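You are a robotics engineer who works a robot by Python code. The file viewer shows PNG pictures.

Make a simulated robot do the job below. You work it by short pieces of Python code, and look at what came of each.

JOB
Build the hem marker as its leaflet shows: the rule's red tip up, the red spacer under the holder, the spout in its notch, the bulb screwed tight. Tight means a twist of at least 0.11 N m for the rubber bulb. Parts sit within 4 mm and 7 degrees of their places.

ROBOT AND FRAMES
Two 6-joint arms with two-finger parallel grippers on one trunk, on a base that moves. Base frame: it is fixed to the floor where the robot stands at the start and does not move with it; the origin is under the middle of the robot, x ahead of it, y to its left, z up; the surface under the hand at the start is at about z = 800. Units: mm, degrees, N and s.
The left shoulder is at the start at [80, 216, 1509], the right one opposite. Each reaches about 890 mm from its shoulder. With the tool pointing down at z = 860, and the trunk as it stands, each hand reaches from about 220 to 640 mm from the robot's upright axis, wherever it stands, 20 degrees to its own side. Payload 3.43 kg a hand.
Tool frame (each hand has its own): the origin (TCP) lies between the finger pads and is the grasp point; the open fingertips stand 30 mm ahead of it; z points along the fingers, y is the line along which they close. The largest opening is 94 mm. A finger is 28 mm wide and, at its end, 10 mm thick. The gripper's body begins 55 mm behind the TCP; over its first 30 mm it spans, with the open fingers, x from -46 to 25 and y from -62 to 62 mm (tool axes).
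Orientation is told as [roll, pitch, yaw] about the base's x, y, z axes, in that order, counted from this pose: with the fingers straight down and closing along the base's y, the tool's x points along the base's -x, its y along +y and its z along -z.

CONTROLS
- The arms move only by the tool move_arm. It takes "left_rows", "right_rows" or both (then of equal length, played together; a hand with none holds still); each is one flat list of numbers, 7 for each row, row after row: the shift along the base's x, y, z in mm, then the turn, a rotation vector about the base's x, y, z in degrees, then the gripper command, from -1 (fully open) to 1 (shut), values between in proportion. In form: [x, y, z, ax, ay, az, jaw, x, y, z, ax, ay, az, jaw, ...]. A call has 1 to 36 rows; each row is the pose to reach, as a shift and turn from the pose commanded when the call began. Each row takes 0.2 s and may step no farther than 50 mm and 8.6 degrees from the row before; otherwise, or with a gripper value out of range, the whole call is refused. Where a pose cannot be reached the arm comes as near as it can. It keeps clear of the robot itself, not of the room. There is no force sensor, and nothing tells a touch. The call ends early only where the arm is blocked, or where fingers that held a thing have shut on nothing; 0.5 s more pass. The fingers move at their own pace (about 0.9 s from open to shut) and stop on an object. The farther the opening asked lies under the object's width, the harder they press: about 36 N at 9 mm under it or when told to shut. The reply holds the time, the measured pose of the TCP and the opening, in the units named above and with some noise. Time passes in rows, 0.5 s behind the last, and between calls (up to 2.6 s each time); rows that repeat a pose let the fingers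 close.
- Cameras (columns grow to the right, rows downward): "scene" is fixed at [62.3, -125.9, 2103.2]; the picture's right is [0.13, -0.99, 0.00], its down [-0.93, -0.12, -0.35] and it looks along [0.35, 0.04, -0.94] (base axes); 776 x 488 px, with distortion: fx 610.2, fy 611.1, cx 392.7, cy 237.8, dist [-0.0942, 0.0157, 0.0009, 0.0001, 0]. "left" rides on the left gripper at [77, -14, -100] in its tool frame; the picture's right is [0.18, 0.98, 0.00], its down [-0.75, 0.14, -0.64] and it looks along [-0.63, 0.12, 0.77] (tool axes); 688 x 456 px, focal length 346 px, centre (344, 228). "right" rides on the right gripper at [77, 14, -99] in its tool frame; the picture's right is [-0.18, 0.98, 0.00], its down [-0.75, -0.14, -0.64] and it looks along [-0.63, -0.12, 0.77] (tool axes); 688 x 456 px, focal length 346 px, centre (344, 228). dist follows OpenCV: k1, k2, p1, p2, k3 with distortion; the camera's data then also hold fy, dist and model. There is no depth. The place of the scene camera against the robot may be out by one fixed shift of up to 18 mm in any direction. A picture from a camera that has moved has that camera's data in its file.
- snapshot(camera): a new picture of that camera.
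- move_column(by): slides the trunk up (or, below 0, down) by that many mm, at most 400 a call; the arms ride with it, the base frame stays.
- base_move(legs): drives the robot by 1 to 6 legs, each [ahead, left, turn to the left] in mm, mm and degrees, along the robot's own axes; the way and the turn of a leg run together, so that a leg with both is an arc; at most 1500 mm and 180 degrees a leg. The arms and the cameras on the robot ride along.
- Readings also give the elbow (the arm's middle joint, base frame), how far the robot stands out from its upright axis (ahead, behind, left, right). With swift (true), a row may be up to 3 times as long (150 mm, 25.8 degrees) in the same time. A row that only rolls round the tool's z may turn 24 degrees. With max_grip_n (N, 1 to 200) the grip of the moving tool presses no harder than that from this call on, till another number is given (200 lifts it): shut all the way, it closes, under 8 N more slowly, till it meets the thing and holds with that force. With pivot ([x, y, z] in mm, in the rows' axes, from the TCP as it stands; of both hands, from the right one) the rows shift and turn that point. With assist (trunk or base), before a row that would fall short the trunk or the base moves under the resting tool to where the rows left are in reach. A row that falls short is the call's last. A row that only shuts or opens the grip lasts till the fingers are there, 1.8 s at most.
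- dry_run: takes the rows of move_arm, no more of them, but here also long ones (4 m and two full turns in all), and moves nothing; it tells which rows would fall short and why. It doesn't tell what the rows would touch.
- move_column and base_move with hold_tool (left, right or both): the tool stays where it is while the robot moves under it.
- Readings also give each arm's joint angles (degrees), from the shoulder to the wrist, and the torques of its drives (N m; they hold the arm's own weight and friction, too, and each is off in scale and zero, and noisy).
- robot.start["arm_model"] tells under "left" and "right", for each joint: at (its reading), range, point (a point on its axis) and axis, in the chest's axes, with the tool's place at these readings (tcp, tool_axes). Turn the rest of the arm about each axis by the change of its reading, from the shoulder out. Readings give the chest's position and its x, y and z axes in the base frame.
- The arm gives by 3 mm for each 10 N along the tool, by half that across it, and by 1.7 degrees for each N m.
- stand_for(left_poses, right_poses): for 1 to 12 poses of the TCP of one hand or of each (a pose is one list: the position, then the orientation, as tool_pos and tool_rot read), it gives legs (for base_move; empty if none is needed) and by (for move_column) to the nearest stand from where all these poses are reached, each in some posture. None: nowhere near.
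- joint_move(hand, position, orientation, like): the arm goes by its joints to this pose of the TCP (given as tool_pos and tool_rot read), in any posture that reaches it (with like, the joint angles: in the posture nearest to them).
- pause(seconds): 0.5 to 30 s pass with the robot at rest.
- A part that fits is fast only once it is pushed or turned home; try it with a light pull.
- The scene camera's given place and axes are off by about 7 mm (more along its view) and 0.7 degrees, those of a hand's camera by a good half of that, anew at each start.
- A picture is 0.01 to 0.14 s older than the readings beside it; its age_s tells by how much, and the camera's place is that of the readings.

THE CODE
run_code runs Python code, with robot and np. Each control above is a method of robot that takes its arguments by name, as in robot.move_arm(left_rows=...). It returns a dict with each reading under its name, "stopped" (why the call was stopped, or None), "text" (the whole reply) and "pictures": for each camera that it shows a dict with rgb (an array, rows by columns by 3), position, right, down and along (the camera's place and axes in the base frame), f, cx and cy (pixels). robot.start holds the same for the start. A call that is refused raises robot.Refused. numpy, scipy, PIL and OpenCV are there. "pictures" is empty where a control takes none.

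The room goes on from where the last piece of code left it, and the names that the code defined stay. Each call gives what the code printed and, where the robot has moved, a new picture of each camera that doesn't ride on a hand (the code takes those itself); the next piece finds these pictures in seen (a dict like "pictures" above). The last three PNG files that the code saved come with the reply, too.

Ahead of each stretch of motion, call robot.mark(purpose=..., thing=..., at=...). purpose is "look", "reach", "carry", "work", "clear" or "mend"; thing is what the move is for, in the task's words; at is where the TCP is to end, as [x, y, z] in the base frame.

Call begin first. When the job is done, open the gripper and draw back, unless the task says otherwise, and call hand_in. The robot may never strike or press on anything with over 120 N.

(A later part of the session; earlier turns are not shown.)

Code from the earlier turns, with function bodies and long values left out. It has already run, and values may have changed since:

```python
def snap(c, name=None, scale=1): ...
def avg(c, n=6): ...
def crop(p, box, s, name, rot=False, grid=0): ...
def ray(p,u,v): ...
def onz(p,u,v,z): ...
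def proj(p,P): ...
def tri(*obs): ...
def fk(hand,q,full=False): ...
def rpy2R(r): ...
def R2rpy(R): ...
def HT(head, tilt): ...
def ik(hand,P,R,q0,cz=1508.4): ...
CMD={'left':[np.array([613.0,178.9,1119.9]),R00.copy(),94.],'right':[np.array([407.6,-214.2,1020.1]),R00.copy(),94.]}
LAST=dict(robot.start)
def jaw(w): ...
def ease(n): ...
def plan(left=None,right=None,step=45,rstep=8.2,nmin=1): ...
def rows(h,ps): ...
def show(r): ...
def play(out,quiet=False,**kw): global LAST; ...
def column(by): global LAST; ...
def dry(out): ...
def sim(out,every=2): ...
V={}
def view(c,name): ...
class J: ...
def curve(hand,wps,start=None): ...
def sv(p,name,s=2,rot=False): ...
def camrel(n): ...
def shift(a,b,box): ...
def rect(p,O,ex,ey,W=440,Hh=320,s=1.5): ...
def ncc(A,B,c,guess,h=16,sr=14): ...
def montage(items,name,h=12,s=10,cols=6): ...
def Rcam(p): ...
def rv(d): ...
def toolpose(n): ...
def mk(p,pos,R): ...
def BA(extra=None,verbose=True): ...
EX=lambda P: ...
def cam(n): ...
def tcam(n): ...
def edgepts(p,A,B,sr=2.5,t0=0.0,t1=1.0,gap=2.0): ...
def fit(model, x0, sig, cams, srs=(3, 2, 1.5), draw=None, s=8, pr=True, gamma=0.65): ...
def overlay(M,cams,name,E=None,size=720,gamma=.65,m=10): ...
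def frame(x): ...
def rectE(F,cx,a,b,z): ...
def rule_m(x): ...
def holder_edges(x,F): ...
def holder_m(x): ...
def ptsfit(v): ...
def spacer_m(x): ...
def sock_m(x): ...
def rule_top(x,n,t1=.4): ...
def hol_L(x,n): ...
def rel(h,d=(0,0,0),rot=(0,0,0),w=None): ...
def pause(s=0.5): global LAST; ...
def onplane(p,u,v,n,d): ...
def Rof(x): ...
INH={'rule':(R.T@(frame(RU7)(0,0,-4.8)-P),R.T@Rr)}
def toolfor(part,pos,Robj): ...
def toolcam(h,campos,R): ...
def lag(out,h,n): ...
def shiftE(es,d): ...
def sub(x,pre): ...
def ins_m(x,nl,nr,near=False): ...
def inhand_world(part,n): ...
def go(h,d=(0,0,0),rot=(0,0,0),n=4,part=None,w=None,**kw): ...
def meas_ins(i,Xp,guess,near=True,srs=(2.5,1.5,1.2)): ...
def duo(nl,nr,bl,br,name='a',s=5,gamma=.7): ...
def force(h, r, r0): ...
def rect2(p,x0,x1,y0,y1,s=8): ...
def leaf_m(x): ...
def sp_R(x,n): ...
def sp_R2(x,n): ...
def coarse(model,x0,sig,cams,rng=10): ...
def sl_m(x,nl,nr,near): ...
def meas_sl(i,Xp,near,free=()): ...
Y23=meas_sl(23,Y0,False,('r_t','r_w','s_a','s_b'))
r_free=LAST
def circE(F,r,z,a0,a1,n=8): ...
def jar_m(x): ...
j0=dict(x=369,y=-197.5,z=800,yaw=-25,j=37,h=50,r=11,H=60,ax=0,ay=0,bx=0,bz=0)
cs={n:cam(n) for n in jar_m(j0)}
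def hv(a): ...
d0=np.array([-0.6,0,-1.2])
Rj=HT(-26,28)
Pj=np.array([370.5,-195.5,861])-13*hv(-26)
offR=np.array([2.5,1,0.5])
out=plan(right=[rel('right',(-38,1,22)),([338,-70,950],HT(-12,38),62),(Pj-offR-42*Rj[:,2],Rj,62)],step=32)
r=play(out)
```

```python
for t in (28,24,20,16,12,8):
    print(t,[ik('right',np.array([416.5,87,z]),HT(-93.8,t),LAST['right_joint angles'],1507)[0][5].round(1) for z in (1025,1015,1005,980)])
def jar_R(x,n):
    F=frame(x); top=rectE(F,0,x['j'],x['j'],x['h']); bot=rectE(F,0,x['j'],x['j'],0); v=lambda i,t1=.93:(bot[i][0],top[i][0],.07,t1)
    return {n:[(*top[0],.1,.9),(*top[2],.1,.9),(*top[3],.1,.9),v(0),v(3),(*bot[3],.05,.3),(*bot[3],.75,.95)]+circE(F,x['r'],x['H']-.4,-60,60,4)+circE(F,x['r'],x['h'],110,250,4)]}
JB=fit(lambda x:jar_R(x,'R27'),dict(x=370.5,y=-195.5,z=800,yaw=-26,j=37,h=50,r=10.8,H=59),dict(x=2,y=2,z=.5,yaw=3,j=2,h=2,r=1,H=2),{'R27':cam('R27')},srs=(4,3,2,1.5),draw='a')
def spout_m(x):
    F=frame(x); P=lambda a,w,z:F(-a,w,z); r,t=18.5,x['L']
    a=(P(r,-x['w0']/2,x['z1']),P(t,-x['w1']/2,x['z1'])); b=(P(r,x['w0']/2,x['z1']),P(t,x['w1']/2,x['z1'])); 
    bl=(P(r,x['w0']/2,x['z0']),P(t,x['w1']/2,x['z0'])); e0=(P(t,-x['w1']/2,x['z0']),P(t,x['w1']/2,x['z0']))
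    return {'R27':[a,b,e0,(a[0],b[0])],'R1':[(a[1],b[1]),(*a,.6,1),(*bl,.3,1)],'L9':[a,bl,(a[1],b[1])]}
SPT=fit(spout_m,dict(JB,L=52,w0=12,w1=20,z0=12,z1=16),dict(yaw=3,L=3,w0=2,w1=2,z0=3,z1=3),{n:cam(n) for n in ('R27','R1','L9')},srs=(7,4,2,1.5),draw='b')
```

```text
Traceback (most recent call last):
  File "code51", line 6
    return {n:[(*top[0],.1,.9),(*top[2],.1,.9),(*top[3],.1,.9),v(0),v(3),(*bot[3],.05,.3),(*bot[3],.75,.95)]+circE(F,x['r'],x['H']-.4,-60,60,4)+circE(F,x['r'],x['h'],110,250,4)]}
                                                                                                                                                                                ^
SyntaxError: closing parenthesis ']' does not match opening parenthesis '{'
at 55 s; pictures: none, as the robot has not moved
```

```python
for t in (28,24,20,16,12,8):
    print(t,[float(ik('right',np.array([416.5,87,z]),HT(-93.8,t),LAST['right_joint angles'],1507)[0][5].round(1)) for z in (1025,1015,1005,980)])
def jar_R(x,n):
    F=frame(x); top=rectE(F,0,x['j'],x['j'],x['h']); bot=rectE(F,0,x['j'],x['j'],0); v=lambda i,t1=.93:(bot[i][0],top[i][0],.07,t1)
    return {n:[(*top[0],.1,.9),(*top[2],.1,.9),(*top[3],.1,.9),v(0),v(3),(*bot[3],.05,.3),(*bot[3],.75,.95)]+circE(F,x['r'],x['H']-.4,-60,60,4)+circE(F,x['r'],x['h'],110,250,4)}
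JB=fit(lambda x:jar_R(x,'R27'),dict(x=370.5,y=-195.5,z=800,yaw=-26,j=37,h=50,r=10.8,H=59),dict(x=2,y=2,z=.5,yaw=3,j=2,h=2,r=1,H=2),{'R27':cam('R27')},srs=(4,3,2,1.5),draw='a')
def spout_m(x):
    F=frame(x); P=lambda a,w,z:F(-a,w,z); r,t=18.5,x['L']
    a=(P(r,-x['w0']/2,x['z1']),P(t,-x['w1']/2,x['z1'])); b=(P(r,x['w0']/2,x['z1']),P(t,x['w1']/2,x['z1'])); 
    bl=(P(r,x['w0']/2,x['z0']),P(t,x['w1']/2,x['z0'])); e0=(P(t,-x['w1']/2,x['z0']),P(t,x['w1']/2,x['z0']))
    return {'R27':[a,b,e0,(a[0],b[0])],'R1':[(a[1],b[1]),(*a,.6,1),(*bl,.3,1)],'L9':[a,bl,(a[1],b[1])]}
SPT=fit(spout_m,dict(JB,L=52,w0=12,w1=20,z0=12,z1=16),dict(yaw=3,L=3,w0=2,w1=2,z0=3,z1=3),{n:cam(n) for n in ('R27','R1','L9')},srs=(7,4,2,1.5),draw='b')
```

```text
28 [-115.0, -115.0, -114.8, -110.1]
24 [-115.0, -115.0, -113.8, -109.3]
20 [-115.0, -114.4, -112.7, -108.2]
16 [-114.7, -113.0, -111.3, -106.9]
12 [-113.2, -111.5, -109.8, -105.4]
8 [-111.4, -109.7, -108.0, -103.7]
x=371.09±0.43 y=-194.69±0.27 z=800.01±0.49 yaw=-26.76±0.29 j=37.33±0.20 h=48.67±0.20 r=9.39±0.16 H=60.98±0.27 | rms 1.43
yaw=-28.30±0.08 L=48.97±0.12 w0=9.51±0.33 w1=19.14±0.21 z0=9.93±0.13 z1=14.67±0.16 | rms 1.05
at 55 s; pictures: a.png, b.png
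```

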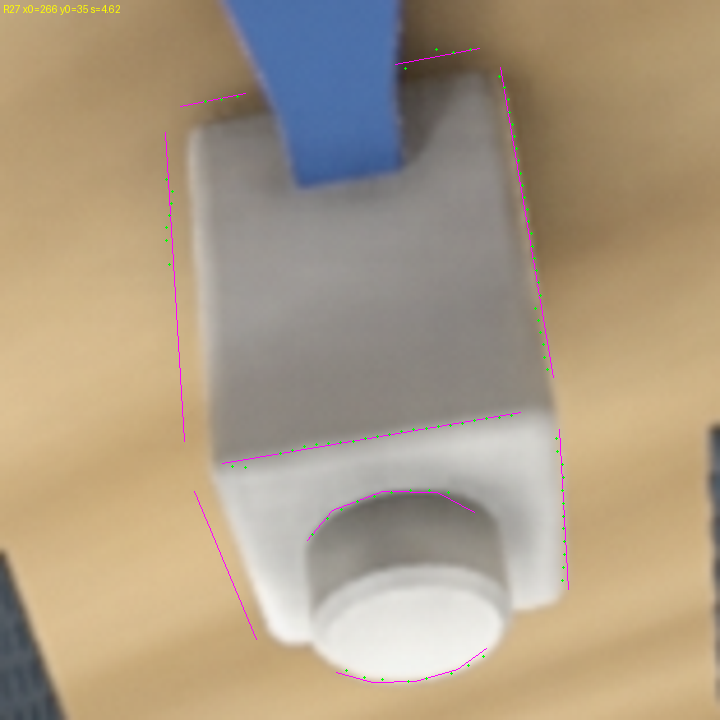

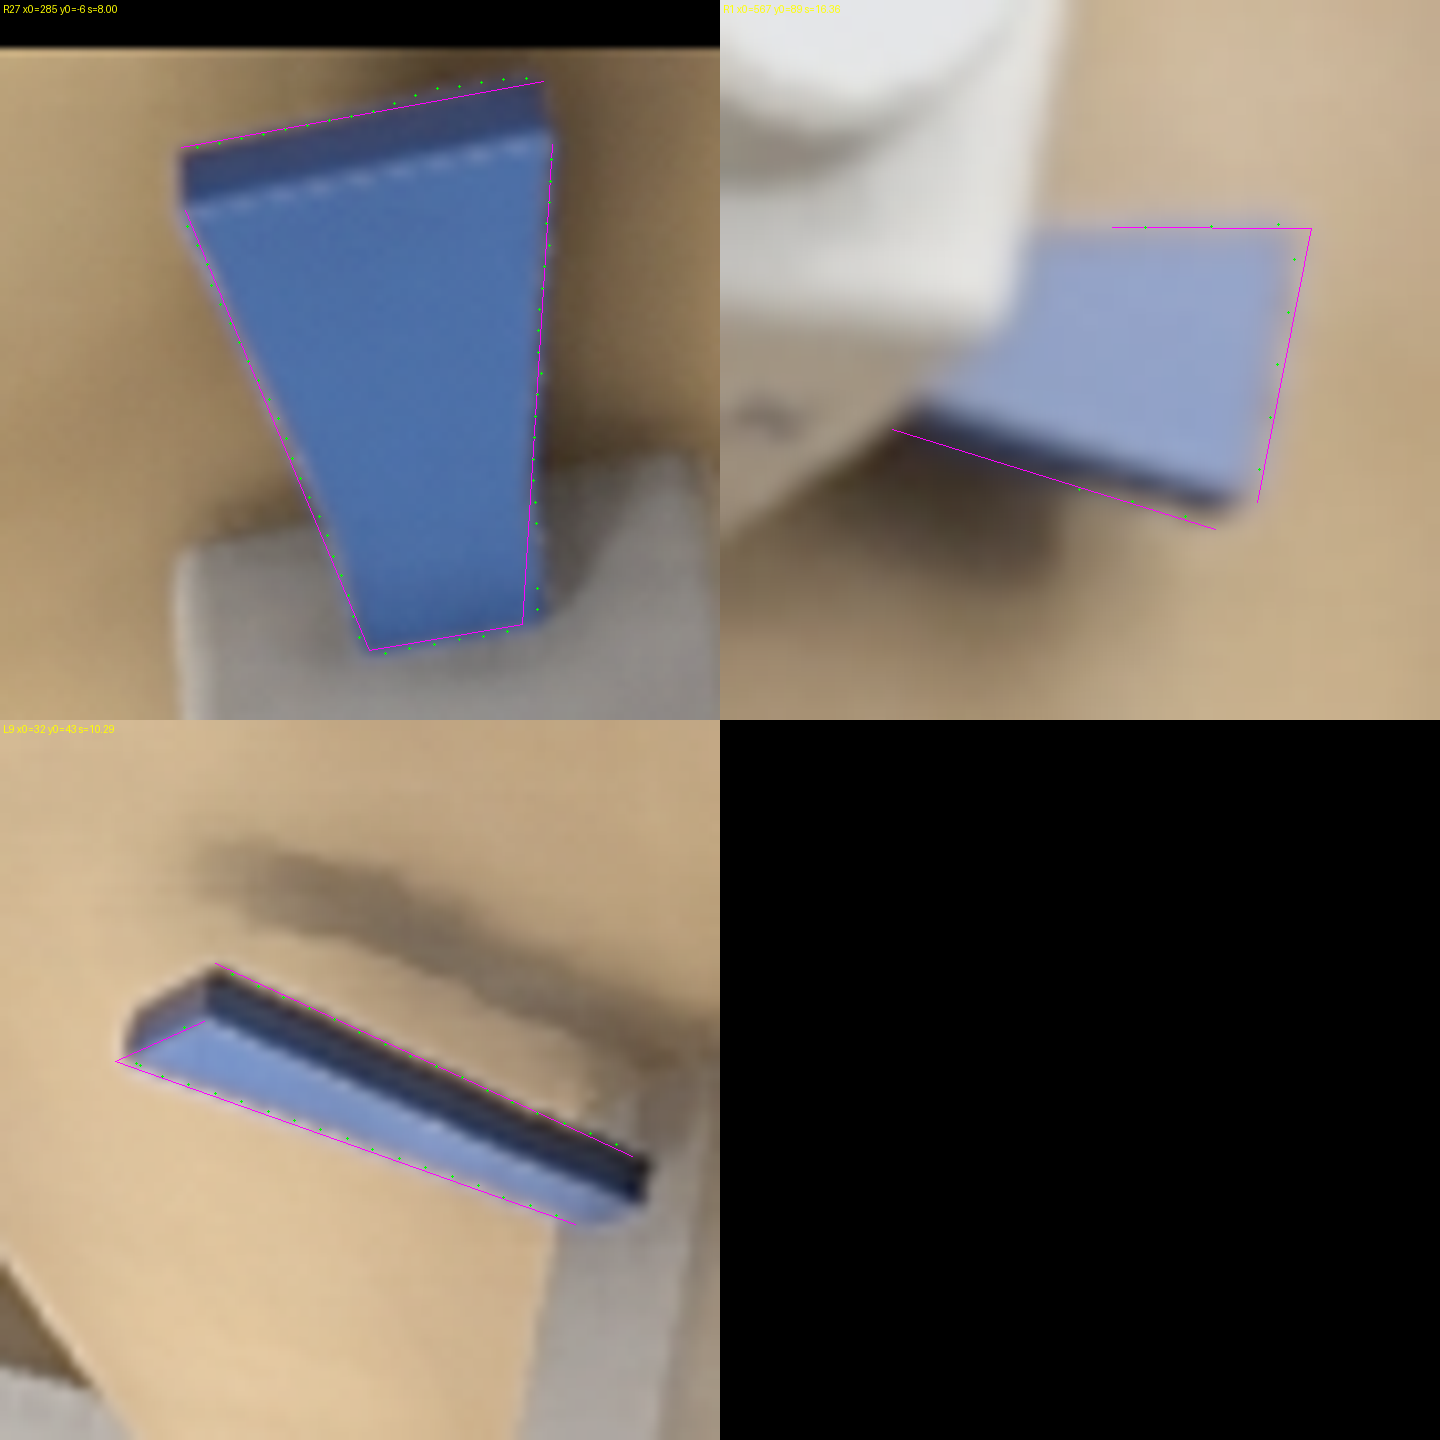

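```python
JB=fit(lambda x:jar_R(x,'R27'),dict(x=372,y=-194.7,z=800,yaw=-27,j=34,h=49,r=10,H=59.5),dict(x=2,y=2,z=.5,yaw=3,j=2,h=2,r=1,H=2),{'R27':cam('R27')},srs=(3,2,1.5),draw='a')
assert abs(JB['j']-34)<1.5 and abs(JB['h']-49)<2.5
Rj=HT(JB['yaw'],20); Pj=np.array([JB['x'],JB['y'],800+JB['h']+11.5])-11*hv(JB['yaw']); offR=toolpose('R27')[0]-CMD['right'][0]; print(offR)
out=plan(right=[(Pj-offR,Rj,50)],nmin=6); out['right']+=[(Pj-offR,Rj,0)]
r=play(out)
sv(view('right','R28'),'b',2)
```

```text
x=373.36±0.45 y=-194.65±0.26 z=800.06±0.50 yaw=-26.86±0.30 j=35.08±0.17 h=49.50±0.21 r=12.31±0.19 H=58.01±0.26 | rms 1.24
[ 1.9  1.  -1.5]
t 57.7 stopped None chest [0.2, 0.6, 1507.1]
left [ 482.9   80.2 1117.5] [-0.1, -46.7, -67.8] w 21.1 err [-0.9 -0.3 -0.5] [0.3 0.2 0.1] 
    q [0.3, 1.5, 0.0, 115.7, 42.7, -94.1, -55.8] tq [-0.43, 10.35, -0.45, 7.98, 0.9, 0.57, 0.16]
right [ 363.9 -189.4  863.5] [0.1, -20.3, -26.7] w 35.1 err [2.3 1.3 1. ] [-0.1 -0.3  0.2] 
    q [-14.9, -18.2, 0.0, 97.5, -14.7, -64.7, 46.2] tq [-0.25, 2.02, -0.24, 5.91, -0.1, 0.11, -0.08]
at 58 s; pictures: scene, a.png, b.png
```

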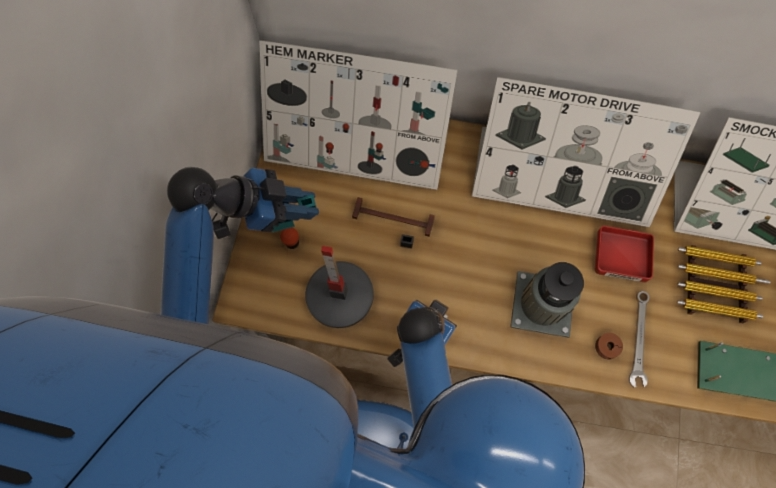

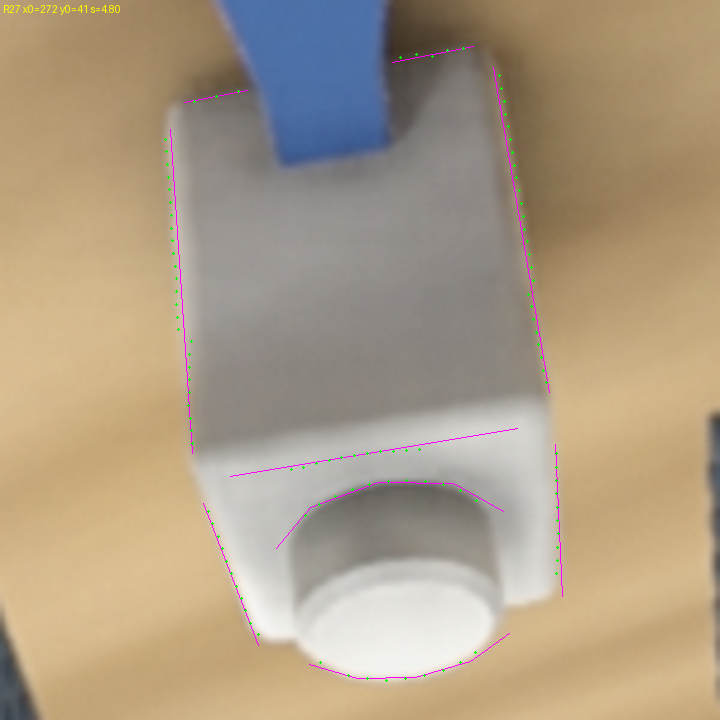

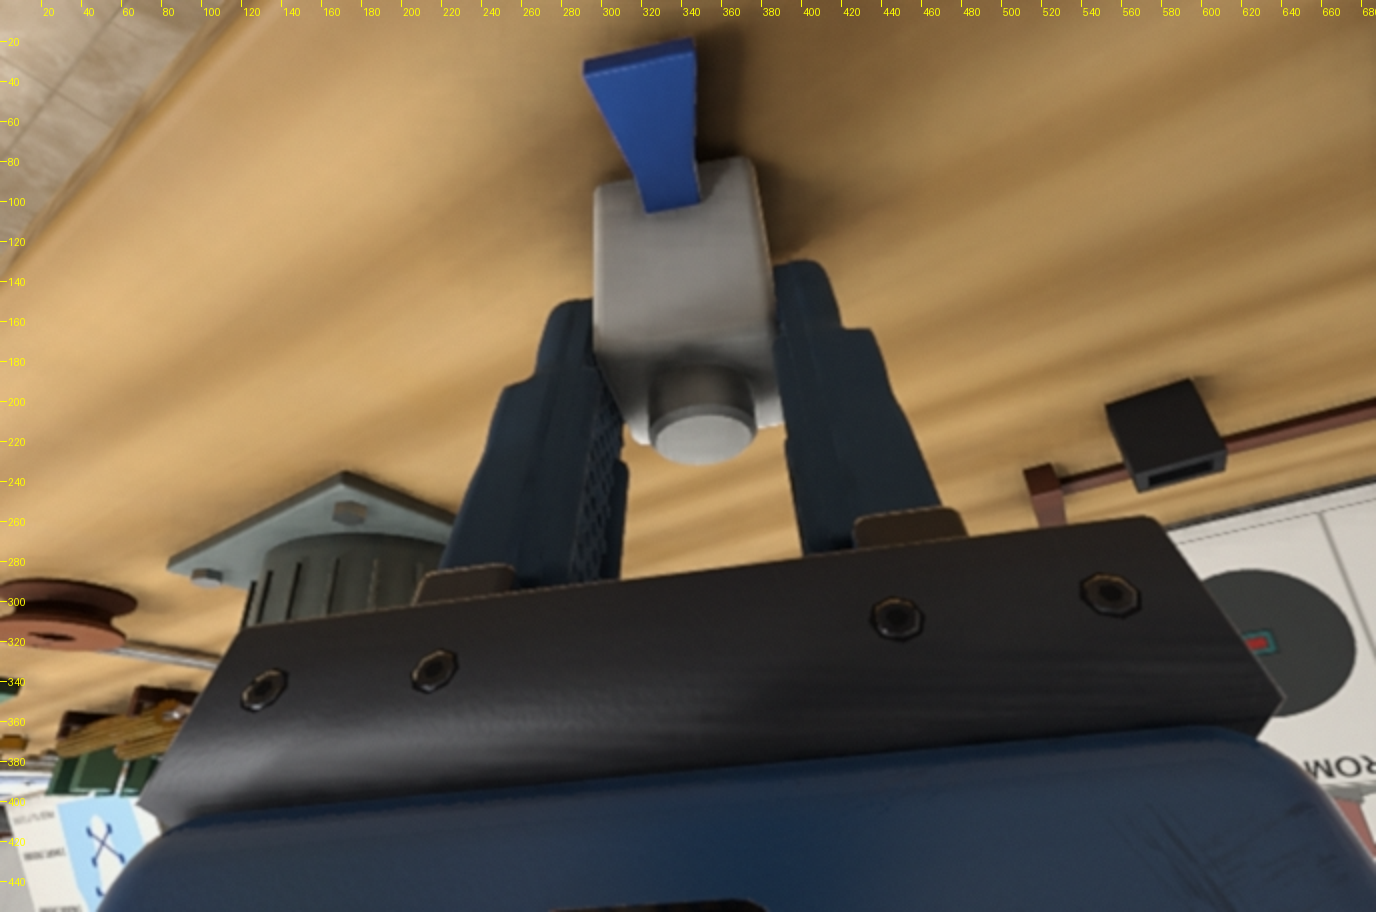

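```python
def jar2(x):
    a=jar_R(x,'R27'); b=jar_R(dict(x,x=x['x']+x['ex'],y=x['y']+x['ey'],z=x['z']+x['ez']),'R28')['R28']
    return {**a,'R28':[(*e[:2],.07,.5) for e in b[3:5]]+b[5:]}
JC=fit(jar2,dict(JB,x=372.3,y=-194.4,j=34.7,r=10.4,h=49.5,H=59.3,ex=0,ey=0,ez=0),dict(x=2,y=2,z=.4,yaw=1,j=.3,h=2,r=.2,H=2,ex=.7,ey=.7,ez=.6),{n:cam(n) for n in ('R27','R28')},srs=(3,2,1.5))
P,R=toolpose('R28'); INH['jar']=(R.T@(frame(JC)(0,0,0)+[JC['ex'],JC['ey'],JC['ez']]-P),R.T@Rof(JC)); print(INH['jar'][0])
view('left','L28'); view('scene','S28')
def ruleL(x,n): return {n:sl_m(x,n,'_',False)[n+':r']}
y=dict(Y23,dx=0,dy=0,dz=0); cs={'L28':cam('L28')}; sg=dict(r_x=3,r_y=1,r_z=1)
y=coarse(lambda x:ruleL(x,'L28'),y,sg,cs,rng=22); RL28=fit(lambda x:ruleL(x,'L28'),y,dict(sg,r_ry=1),cs)
Pt,Rt=toolfor('holder',[RL28['r_x'],21.5,1094+12],rv([0,0,-93.5])); offL=toolpose('L28')[0]-CMD['left'][0]; print(Pt,offL)
Rw=HT(-22,34); Pw=toolcam('right',[268,14,1172],Rw)
robot.mark(purpose='carry',thing='holder (left hand) and chalk jar (right hand)',at=[float(v) for v in Pt.round()])
out=plan(left=[([455,60,1144],HT(-79,47),0),(Pt-offL,Rt,0)],right=[rel('right',(0,3,45)),(Pw-offR,Rw,0)],step=32); sim(out,4); dry(out)
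r=play(out)
sv(view('left','L29'),'a',2); sv(view('right','R29'),'b',2); view('scene','S29');
duo('S28','S29',(300,220,360,280),(300,220,360,280),'c',12)
```

```text
x=373.11±0.52 y=-194.51±0.30 z=800.31±0.59 yaw=-26.82±0.27 j=35.05±0.17 h=49.34±0.25 r=11.82±0.17 H=58.12±0.29 ex=-2.05±0.29 ey=-0.06±0.19 ez=1.42±0.28 | rms 1.76
[13.3 -2.  61.3]
r_x=413.63±0.06 r_y=21.71±0.47 r_z=1093.85±0.13 r_ry=0.45±0.10 | rms 0.53
[ 414.    34.1 1146.6] [-1.5 -1.  -0.9]
left 0 [ 481.8   79.  1120.5] [  0.6   1.8   0.  115.8  43.4 -95.  -56.4] 0.0
left 4 [ 459.4   63.  1142.6] [  -1.     3.     0.   118.6   46.6 -102.2  -57.8] 0.0
left 8 [ 435.3   47.1 1146.6] [  -3.1    3.3    0.   119.2   49.3 -107.1  -61.2] 0.0
left 12 [ 415.5   35.  1147.5] [  -5.1    3.3    0.   119.3   51.1 -110.5  -63.9] 0.0
right 0 [ 361.6 -190.5  872.4] [-14.7 -18.8   0.   99.6 -14.3 -66.3  45.7] 0.0
right 4 [ 362.4 -172.1  971.9] [-20.9 -21.4   0.  118.6 -17.1 -80.8  46.8] 0.0
right 8 [ 366.6 -115.3 1066.2] [-36.  -16.2   0.  130.3 -25.2 -97.3  52.6] 0.0
right 12 [ 372.   -43.5 1133.1] [ -49.3   -4.7    0.   131.3  -34.5 -110.6   54.3] 0.0
every row is in reach
t 60.8 stopped None chest [0.2, 0.5, 1507.1]
left [ 415.4   34.6 1146.7] [0.2, -47.1, -93.5] w 21.1 err [-0.1 -0.4 -0.8] [-0.3 -0.2  0.1] 
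    q [-5.3, 3.2, 0.0, 119.4, 51.3, -110.2, -63.9] tq [0.07, 10.67, -0.48, 6.75, 1.02, 0.45, 0.17]
right [ 374.4  -43.4 1133.9] [0.1, -33.8, -22.1] w 35.1 err [2.4 0.1 0.8] [ 0.2  0.2 -0. ] 
    q [-48.9, -4.2, 0.0, 131.4, -34.3, -110.8, 53.7] tq [0.31, 6.96, -0.17, 6.24, -0.45, 0.54, -0.08]
at 61 s; pictures: scene, a.png, b.png, c.png
```

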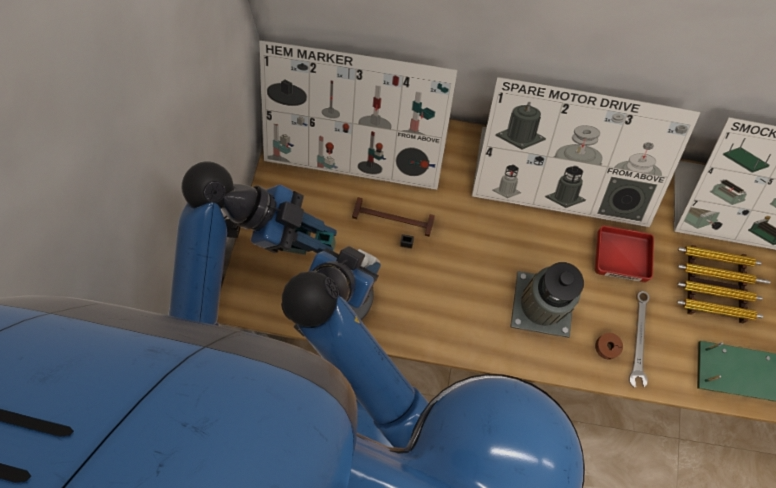

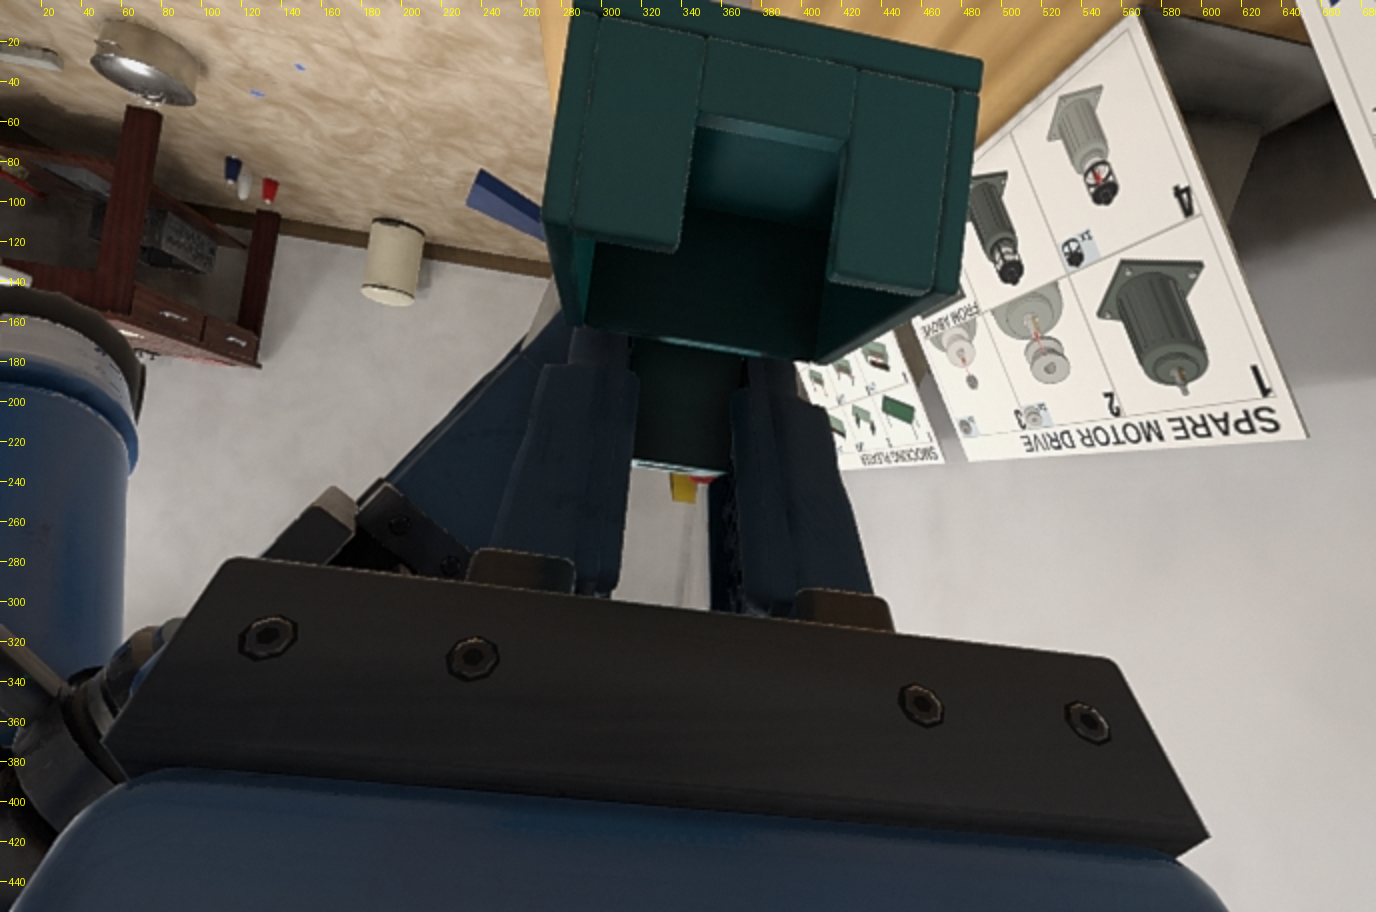

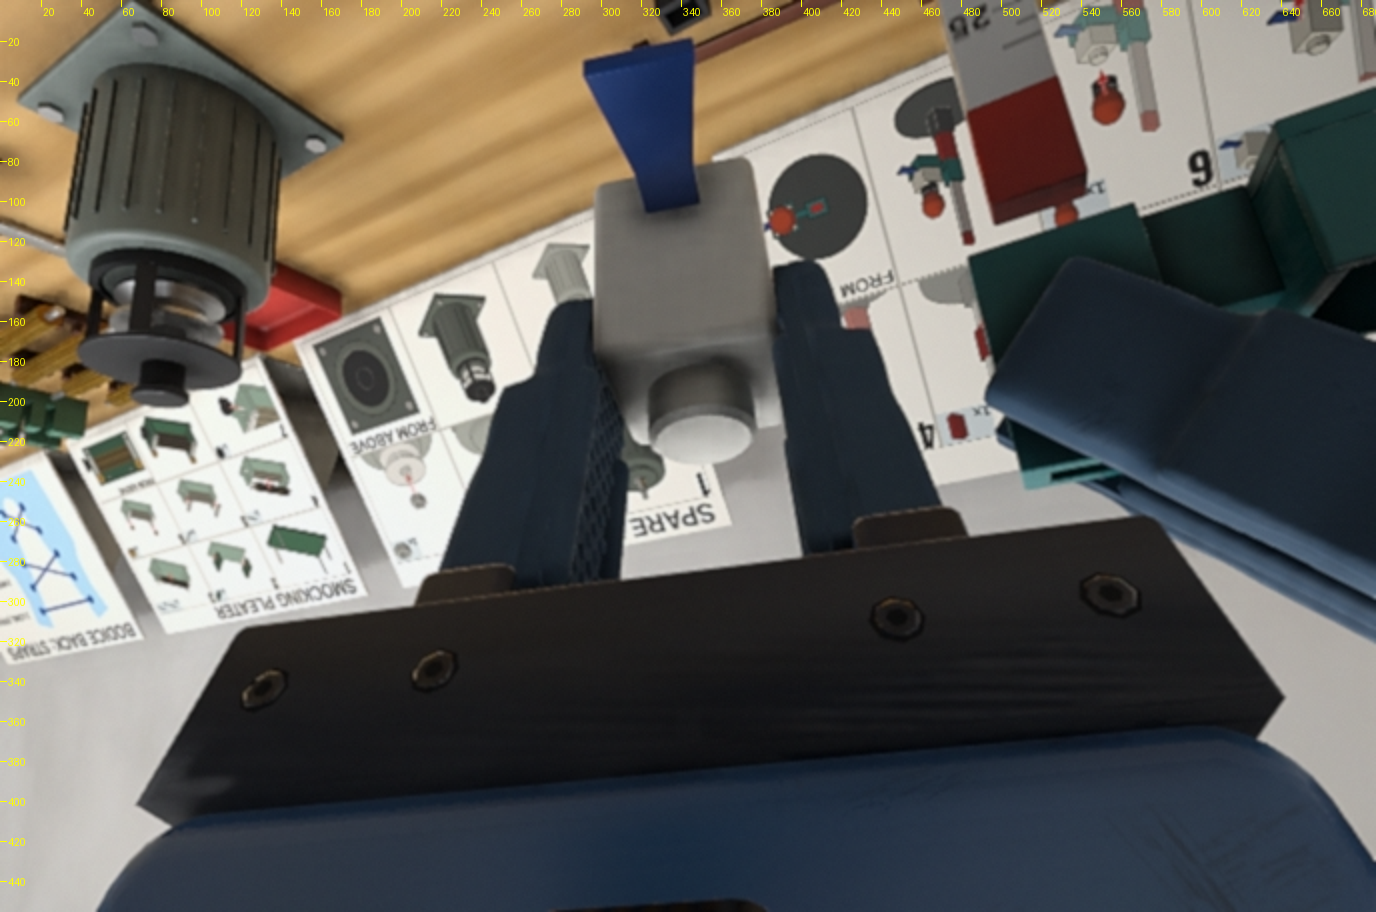

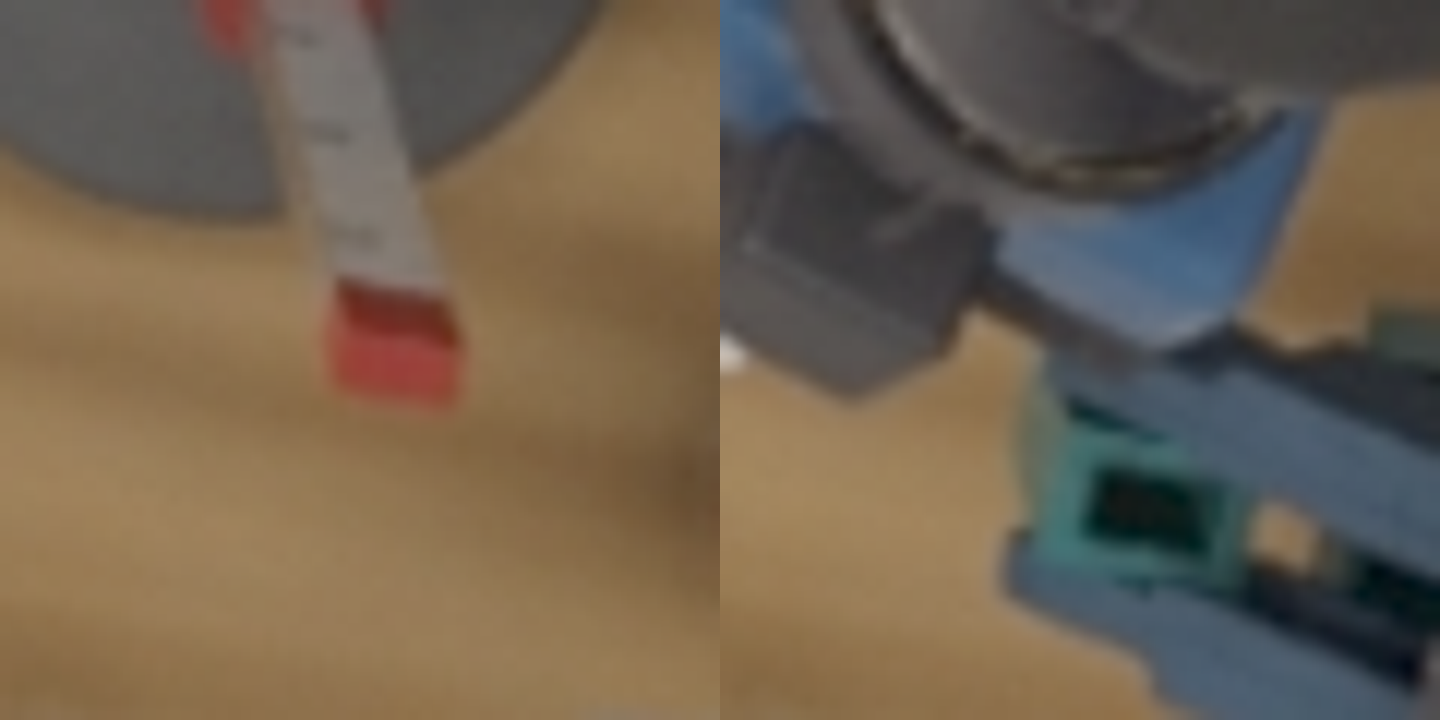

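```python
def ho_m(x,nr,ns,near):
    r_=sub(x,'r_'); s=sub(x,'s_'); F=frame(r_); top=rectE(F,0,r_['t'],r_['w'],0); lo=rectE(F,0,r_['t'],r_['w'],-r_['red']); lo2=rectE(F,0,r_['t'],r_['w'],-38)
    G=frame(dict(s,x=s['x']+r_['x'],y=s['y']+r_['y'],z=s['z']+r_['z'],yaw=s['yaw']+90)); b=rectE(G,0,s['b'],s['a'],0); tp=rectE(G,0,s['b'],s['a'],s['h']); hole=rectE(G,0,10.9,18.9,s['h'])
    d=np.array([x['dx'],x['dy'],0])
    return {nr+':r':[(top[i][0],lo[i][0],.3,1) for i in (0,3)]+[(lo[i][0],lo2[i][0]) for i in (0,3)]+[lo[3]]+([] if near else [top[1],top[3]]),
            nr+':s':([b[3]] if not near else [(*b[3],0,.15),(*b[3],.85,1)])+[(*tp[3],.6,1),(*tp[1],0,.3),(b[0][0],tp[0][0],0,.45),(b[3][0],tp[3][0],0,.3)],
            'S28:r':shiftE([top[1],top[3],lo[3],(lo[3][0],lo2[3][0])],d), ns+':s':shiftE(hole,d)}
def meas_ho(i,Xp,near,free=()):
    nl,nr,ns=f'L{i}',f'R{i}',f'S{i}'; view('left',nl); view('right',nr); view('scene',ns); V[ns]['rgb']=avg('scene',5)['rgb']; w=inhand_world('holder',nl)
    print('by readings',np.round([w['x']-RL28['r_x'],w['y']-21.5,w['z']-RL28['r_z'],w['rx'],w['ry'],w['yaw']],2).tolist())
    x0=dict(Xp,s_x=w['x']-RL28['r_x'],s_y=w['y']-21.5,s_z=w['z']-RL28['r_z'],s_rx=w['rx'],s_ry=w['ry'],s_yaw=w['yaw'])
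    m=lambda x:ho_m(x,nr,ns,near); cs={k:cam(k.split(':')[0]) for k in m(x0)}
    sg=dict(r_x=1,r_y=3,r_z=.7,s_x=1.5,s_y=3,s_z=1,dx=2,dy=2)
    x1=coarse(m,x0,sg,cs,rng=7); sg.update(r_rx=.7,s_rx=.5,s_ry=.15,s_yaw=.2,r_yaw=.3 if near else 1); sg.update({k:.15 for k in free})
    return fit(m,x1,sg,cs,srs=(2,1.5,1.2),draw='a')
Z0=dict(r_x=414,r_y=21.5,r_z=1093.8,r_rx=0,r_ry=0.45,r_yaw=-3.4,r_t=9.9,r_w=17.8,r_red=22.7,s_a=28.85,s_b=20.9,s_h=44.4,dx=0,dy=0)
Z29=meas_ho(29,Z0,False,('r_w','r_red','s_a','s_h'))
```

```text
by readings [1.3, -1.17, 12.13, -0.24, -0.14, -93.46]
r_x=413.86±0.56 r_y=20.47±0.08 r_z=1093.15±0.33 r_rx=-0.28±0.17 r_yaw=-4.19±0.73 r_w=18.02±0.10 r_red=22.67±0.11 s_a=28.92±0.12 s_h=44.18±0.20 dx=-1.13±0.48 dy=-0.17±0.35 s_x=0.82±0.43 s_y=-0.87±0.10 s_z=12.13±0.24 s_rx=-0.37±0.26 s_ry=-0.19±0.15 s_yaw=-93.47±0.20 | rms 0.59
at 61 s; pictures: a.png
```

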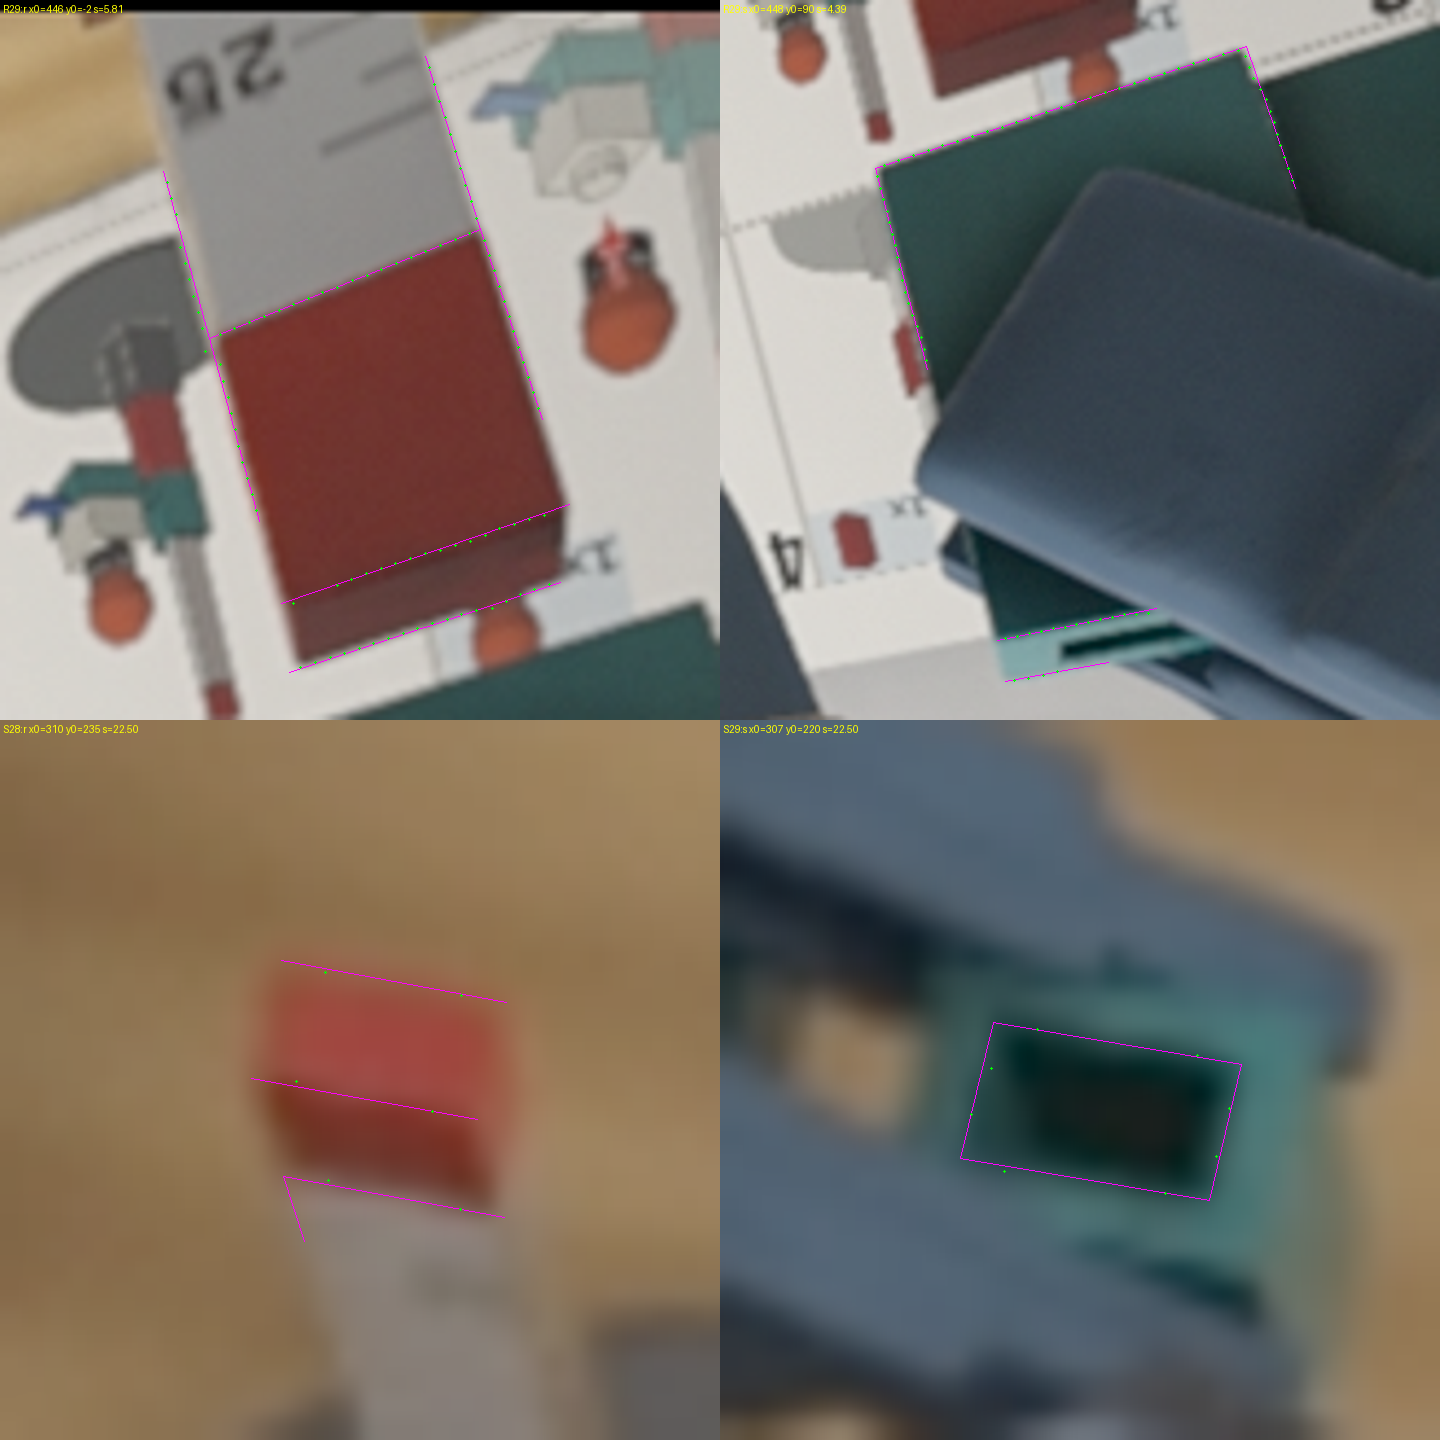

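```python
robot.mark(purpose='carry',thing='holder',at=[414,35,1137])
r=go('left',(-0.9,0.75,-10.2),(0.15,0.4,0),n=5,part='holder')
Z30=meas_ho(30,Z29,True)
```

```text
t 62.2 stopped None chest [0.1, 0.5, 1507.1]
left [ 413.1   35.9 1135.5] [-0.8, -46.8, -92.8] w 21.1 err [-1.8  0.2 -1.9] [-0.1  0.1  0. ] 
    q [-5.3, 2.4, 0.0, 118.3, 50.6, -109.5, -65.1] tq [-0.46, 11.1, -0.27, 6.71, 0.96, 0.34, 0.17]
right [ 374.4  -43.7 1133.7] [0.1, -33.8, -22.1] w 35.1 err [ 2.4 -0.2  0.6] [ 0.2  0.2 -0. ] 
    q [-48.9, -4.3, 0.0, 131.4, -34.3, -110.7, 53.7] tq [-0.16, 7.51, -0.49, 6.02, -0.52, 0.49, -0.04]
by readings [-1.55, 0.79, 1.44, 0.14, 0.54, -93.42]
r_x=414.29±0.35 r_y=20.58±0.07 r_z=1092.79±0.27 r_rx=-0.33±0.17 r_yaw=-4.15±0.29 dx=-1.50±0.28 dy=-0.05±0.29 s_x=-1.99±0.35 s_y=0.52±0.10 s_z=1.14±0.26 s_rx=0.14±0.20 s_ry=0.47±0.14 s_yaw=-93.40±0.19 | rms 0.63
at 62 s; pictures: scene, a.png
```

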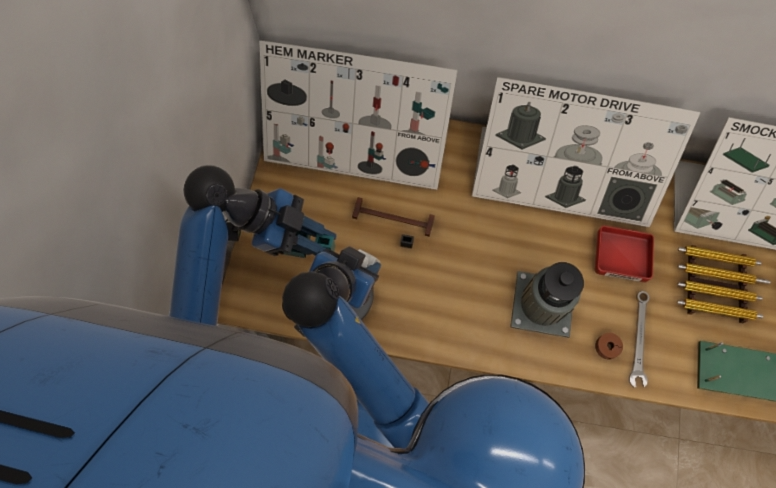

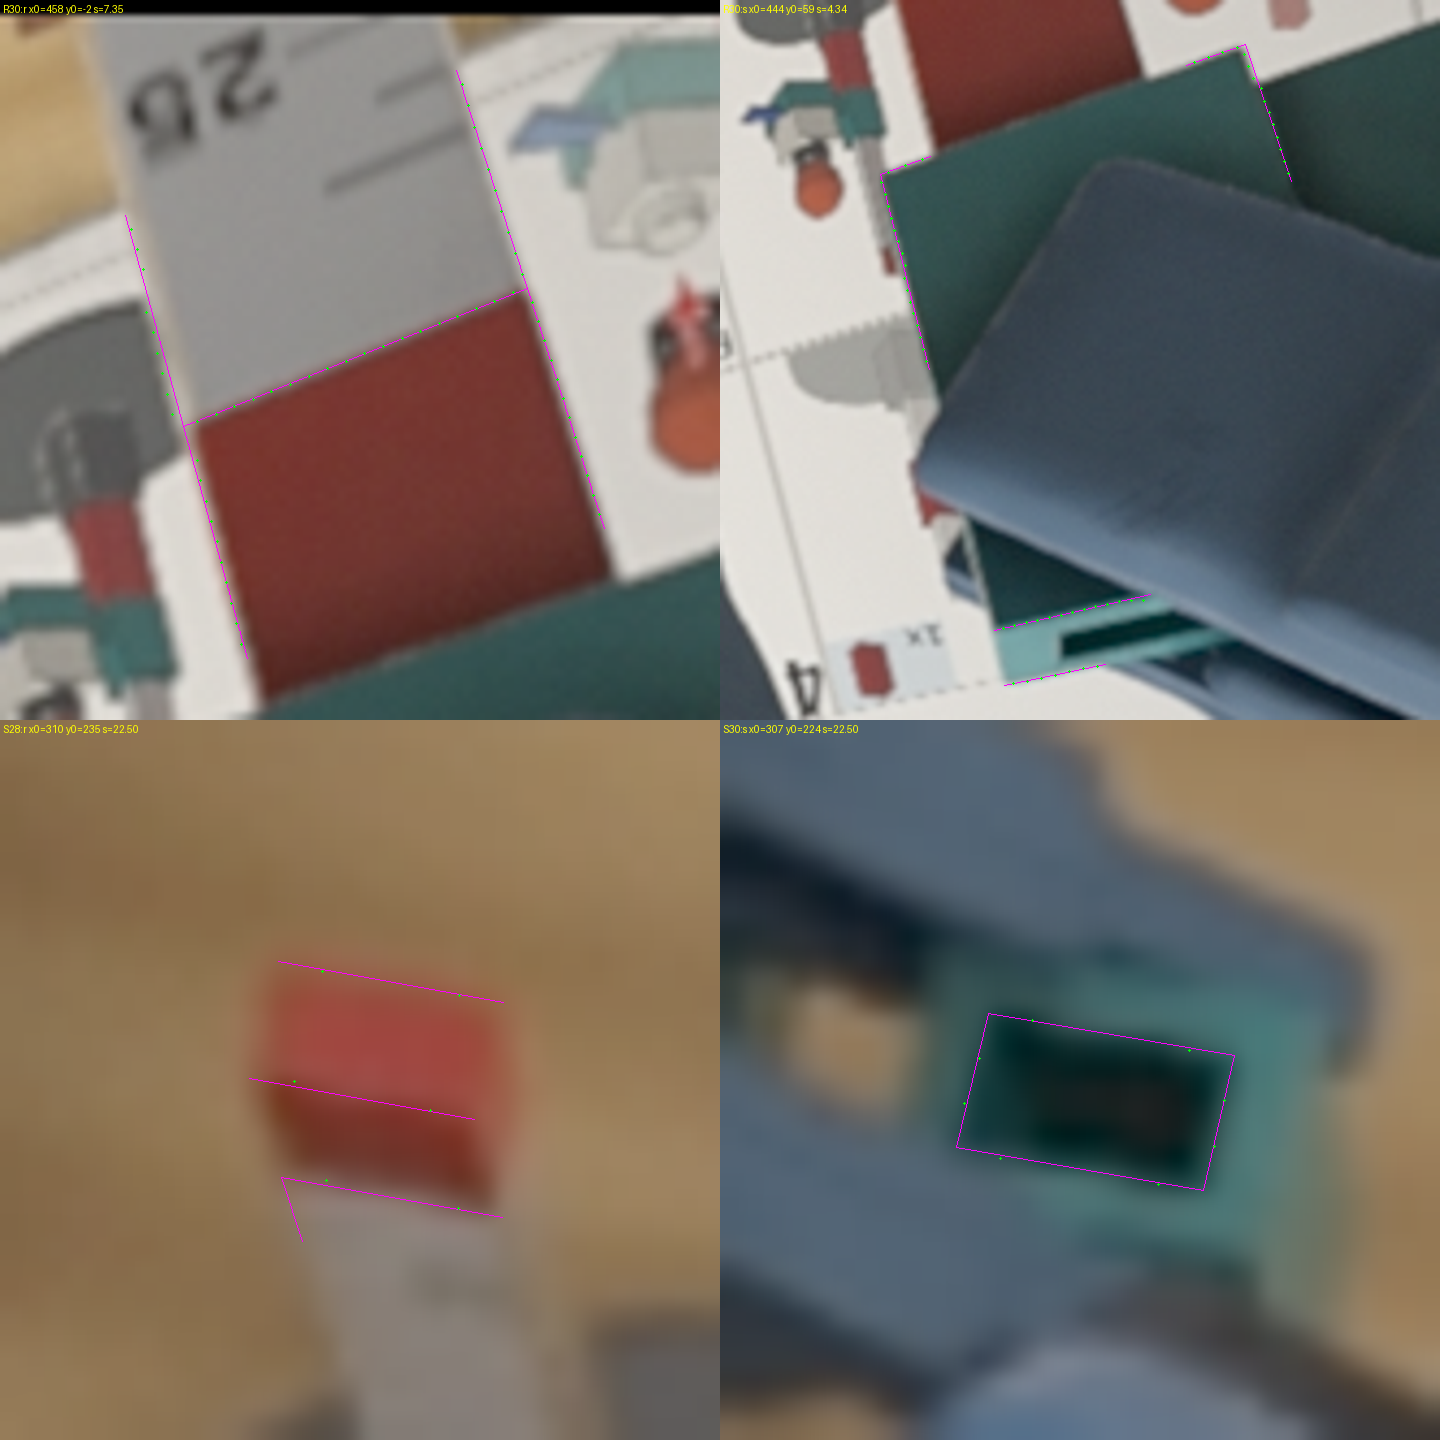

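```python
r=go('left',(1.2,-0.35,0),n=3)
Z31=meas_ho(31,Z30,True)
```

```text
t 63.1 stopped None chest [0.4, 0.5, 1507.1]
left [ 416.5   33.  1135.6] [-0.8, -46.8, -92.7] w 21.1 err [ 0.4 -2.3 -1.8] [-0.1  0.1  0.1] 
    q [-5.6, 2.8, 0.0, 117.9, 50.5, -109.3, -64.9] tq [-0.44, 10.44, -0.62, 7.38, 0.92, 0.42, 0.2]
right [ 374.7  -43.7 1133.7] [0.1, -33.8, -22.1] w 35.1 err [ 2.7 -0.2  0.6] [ 0.2  0.2 -0. ] 
    q [-48.9, -4.3, 0.0, 131.4, -34.3, -110.7, 53.7] tq [-0.02, 7.49, -0.05, 6.09, -0.49, 0.45, -0.05]
by readings [1.36, -1.5, 1.36, 0.09, 0.53, -93.35]
r_x=414.13±0.33 r_y=20.49±0.07 r_z=1092.96±0.25 r_rx=-0.29±0.17 r_yaw=-4.10±0.30 dx=-1.29±0.27 dy=0.35±0.33 s_x=0.50±0.34 s_y=-1.47±0.10 s_z=0.93±0.25 s_rx=0.18±0.20 s_ry=0.47±0.14 s_yaw=-93.33±0.19 | rms 0.72
at 63 s; pictures: scene, a.png
```

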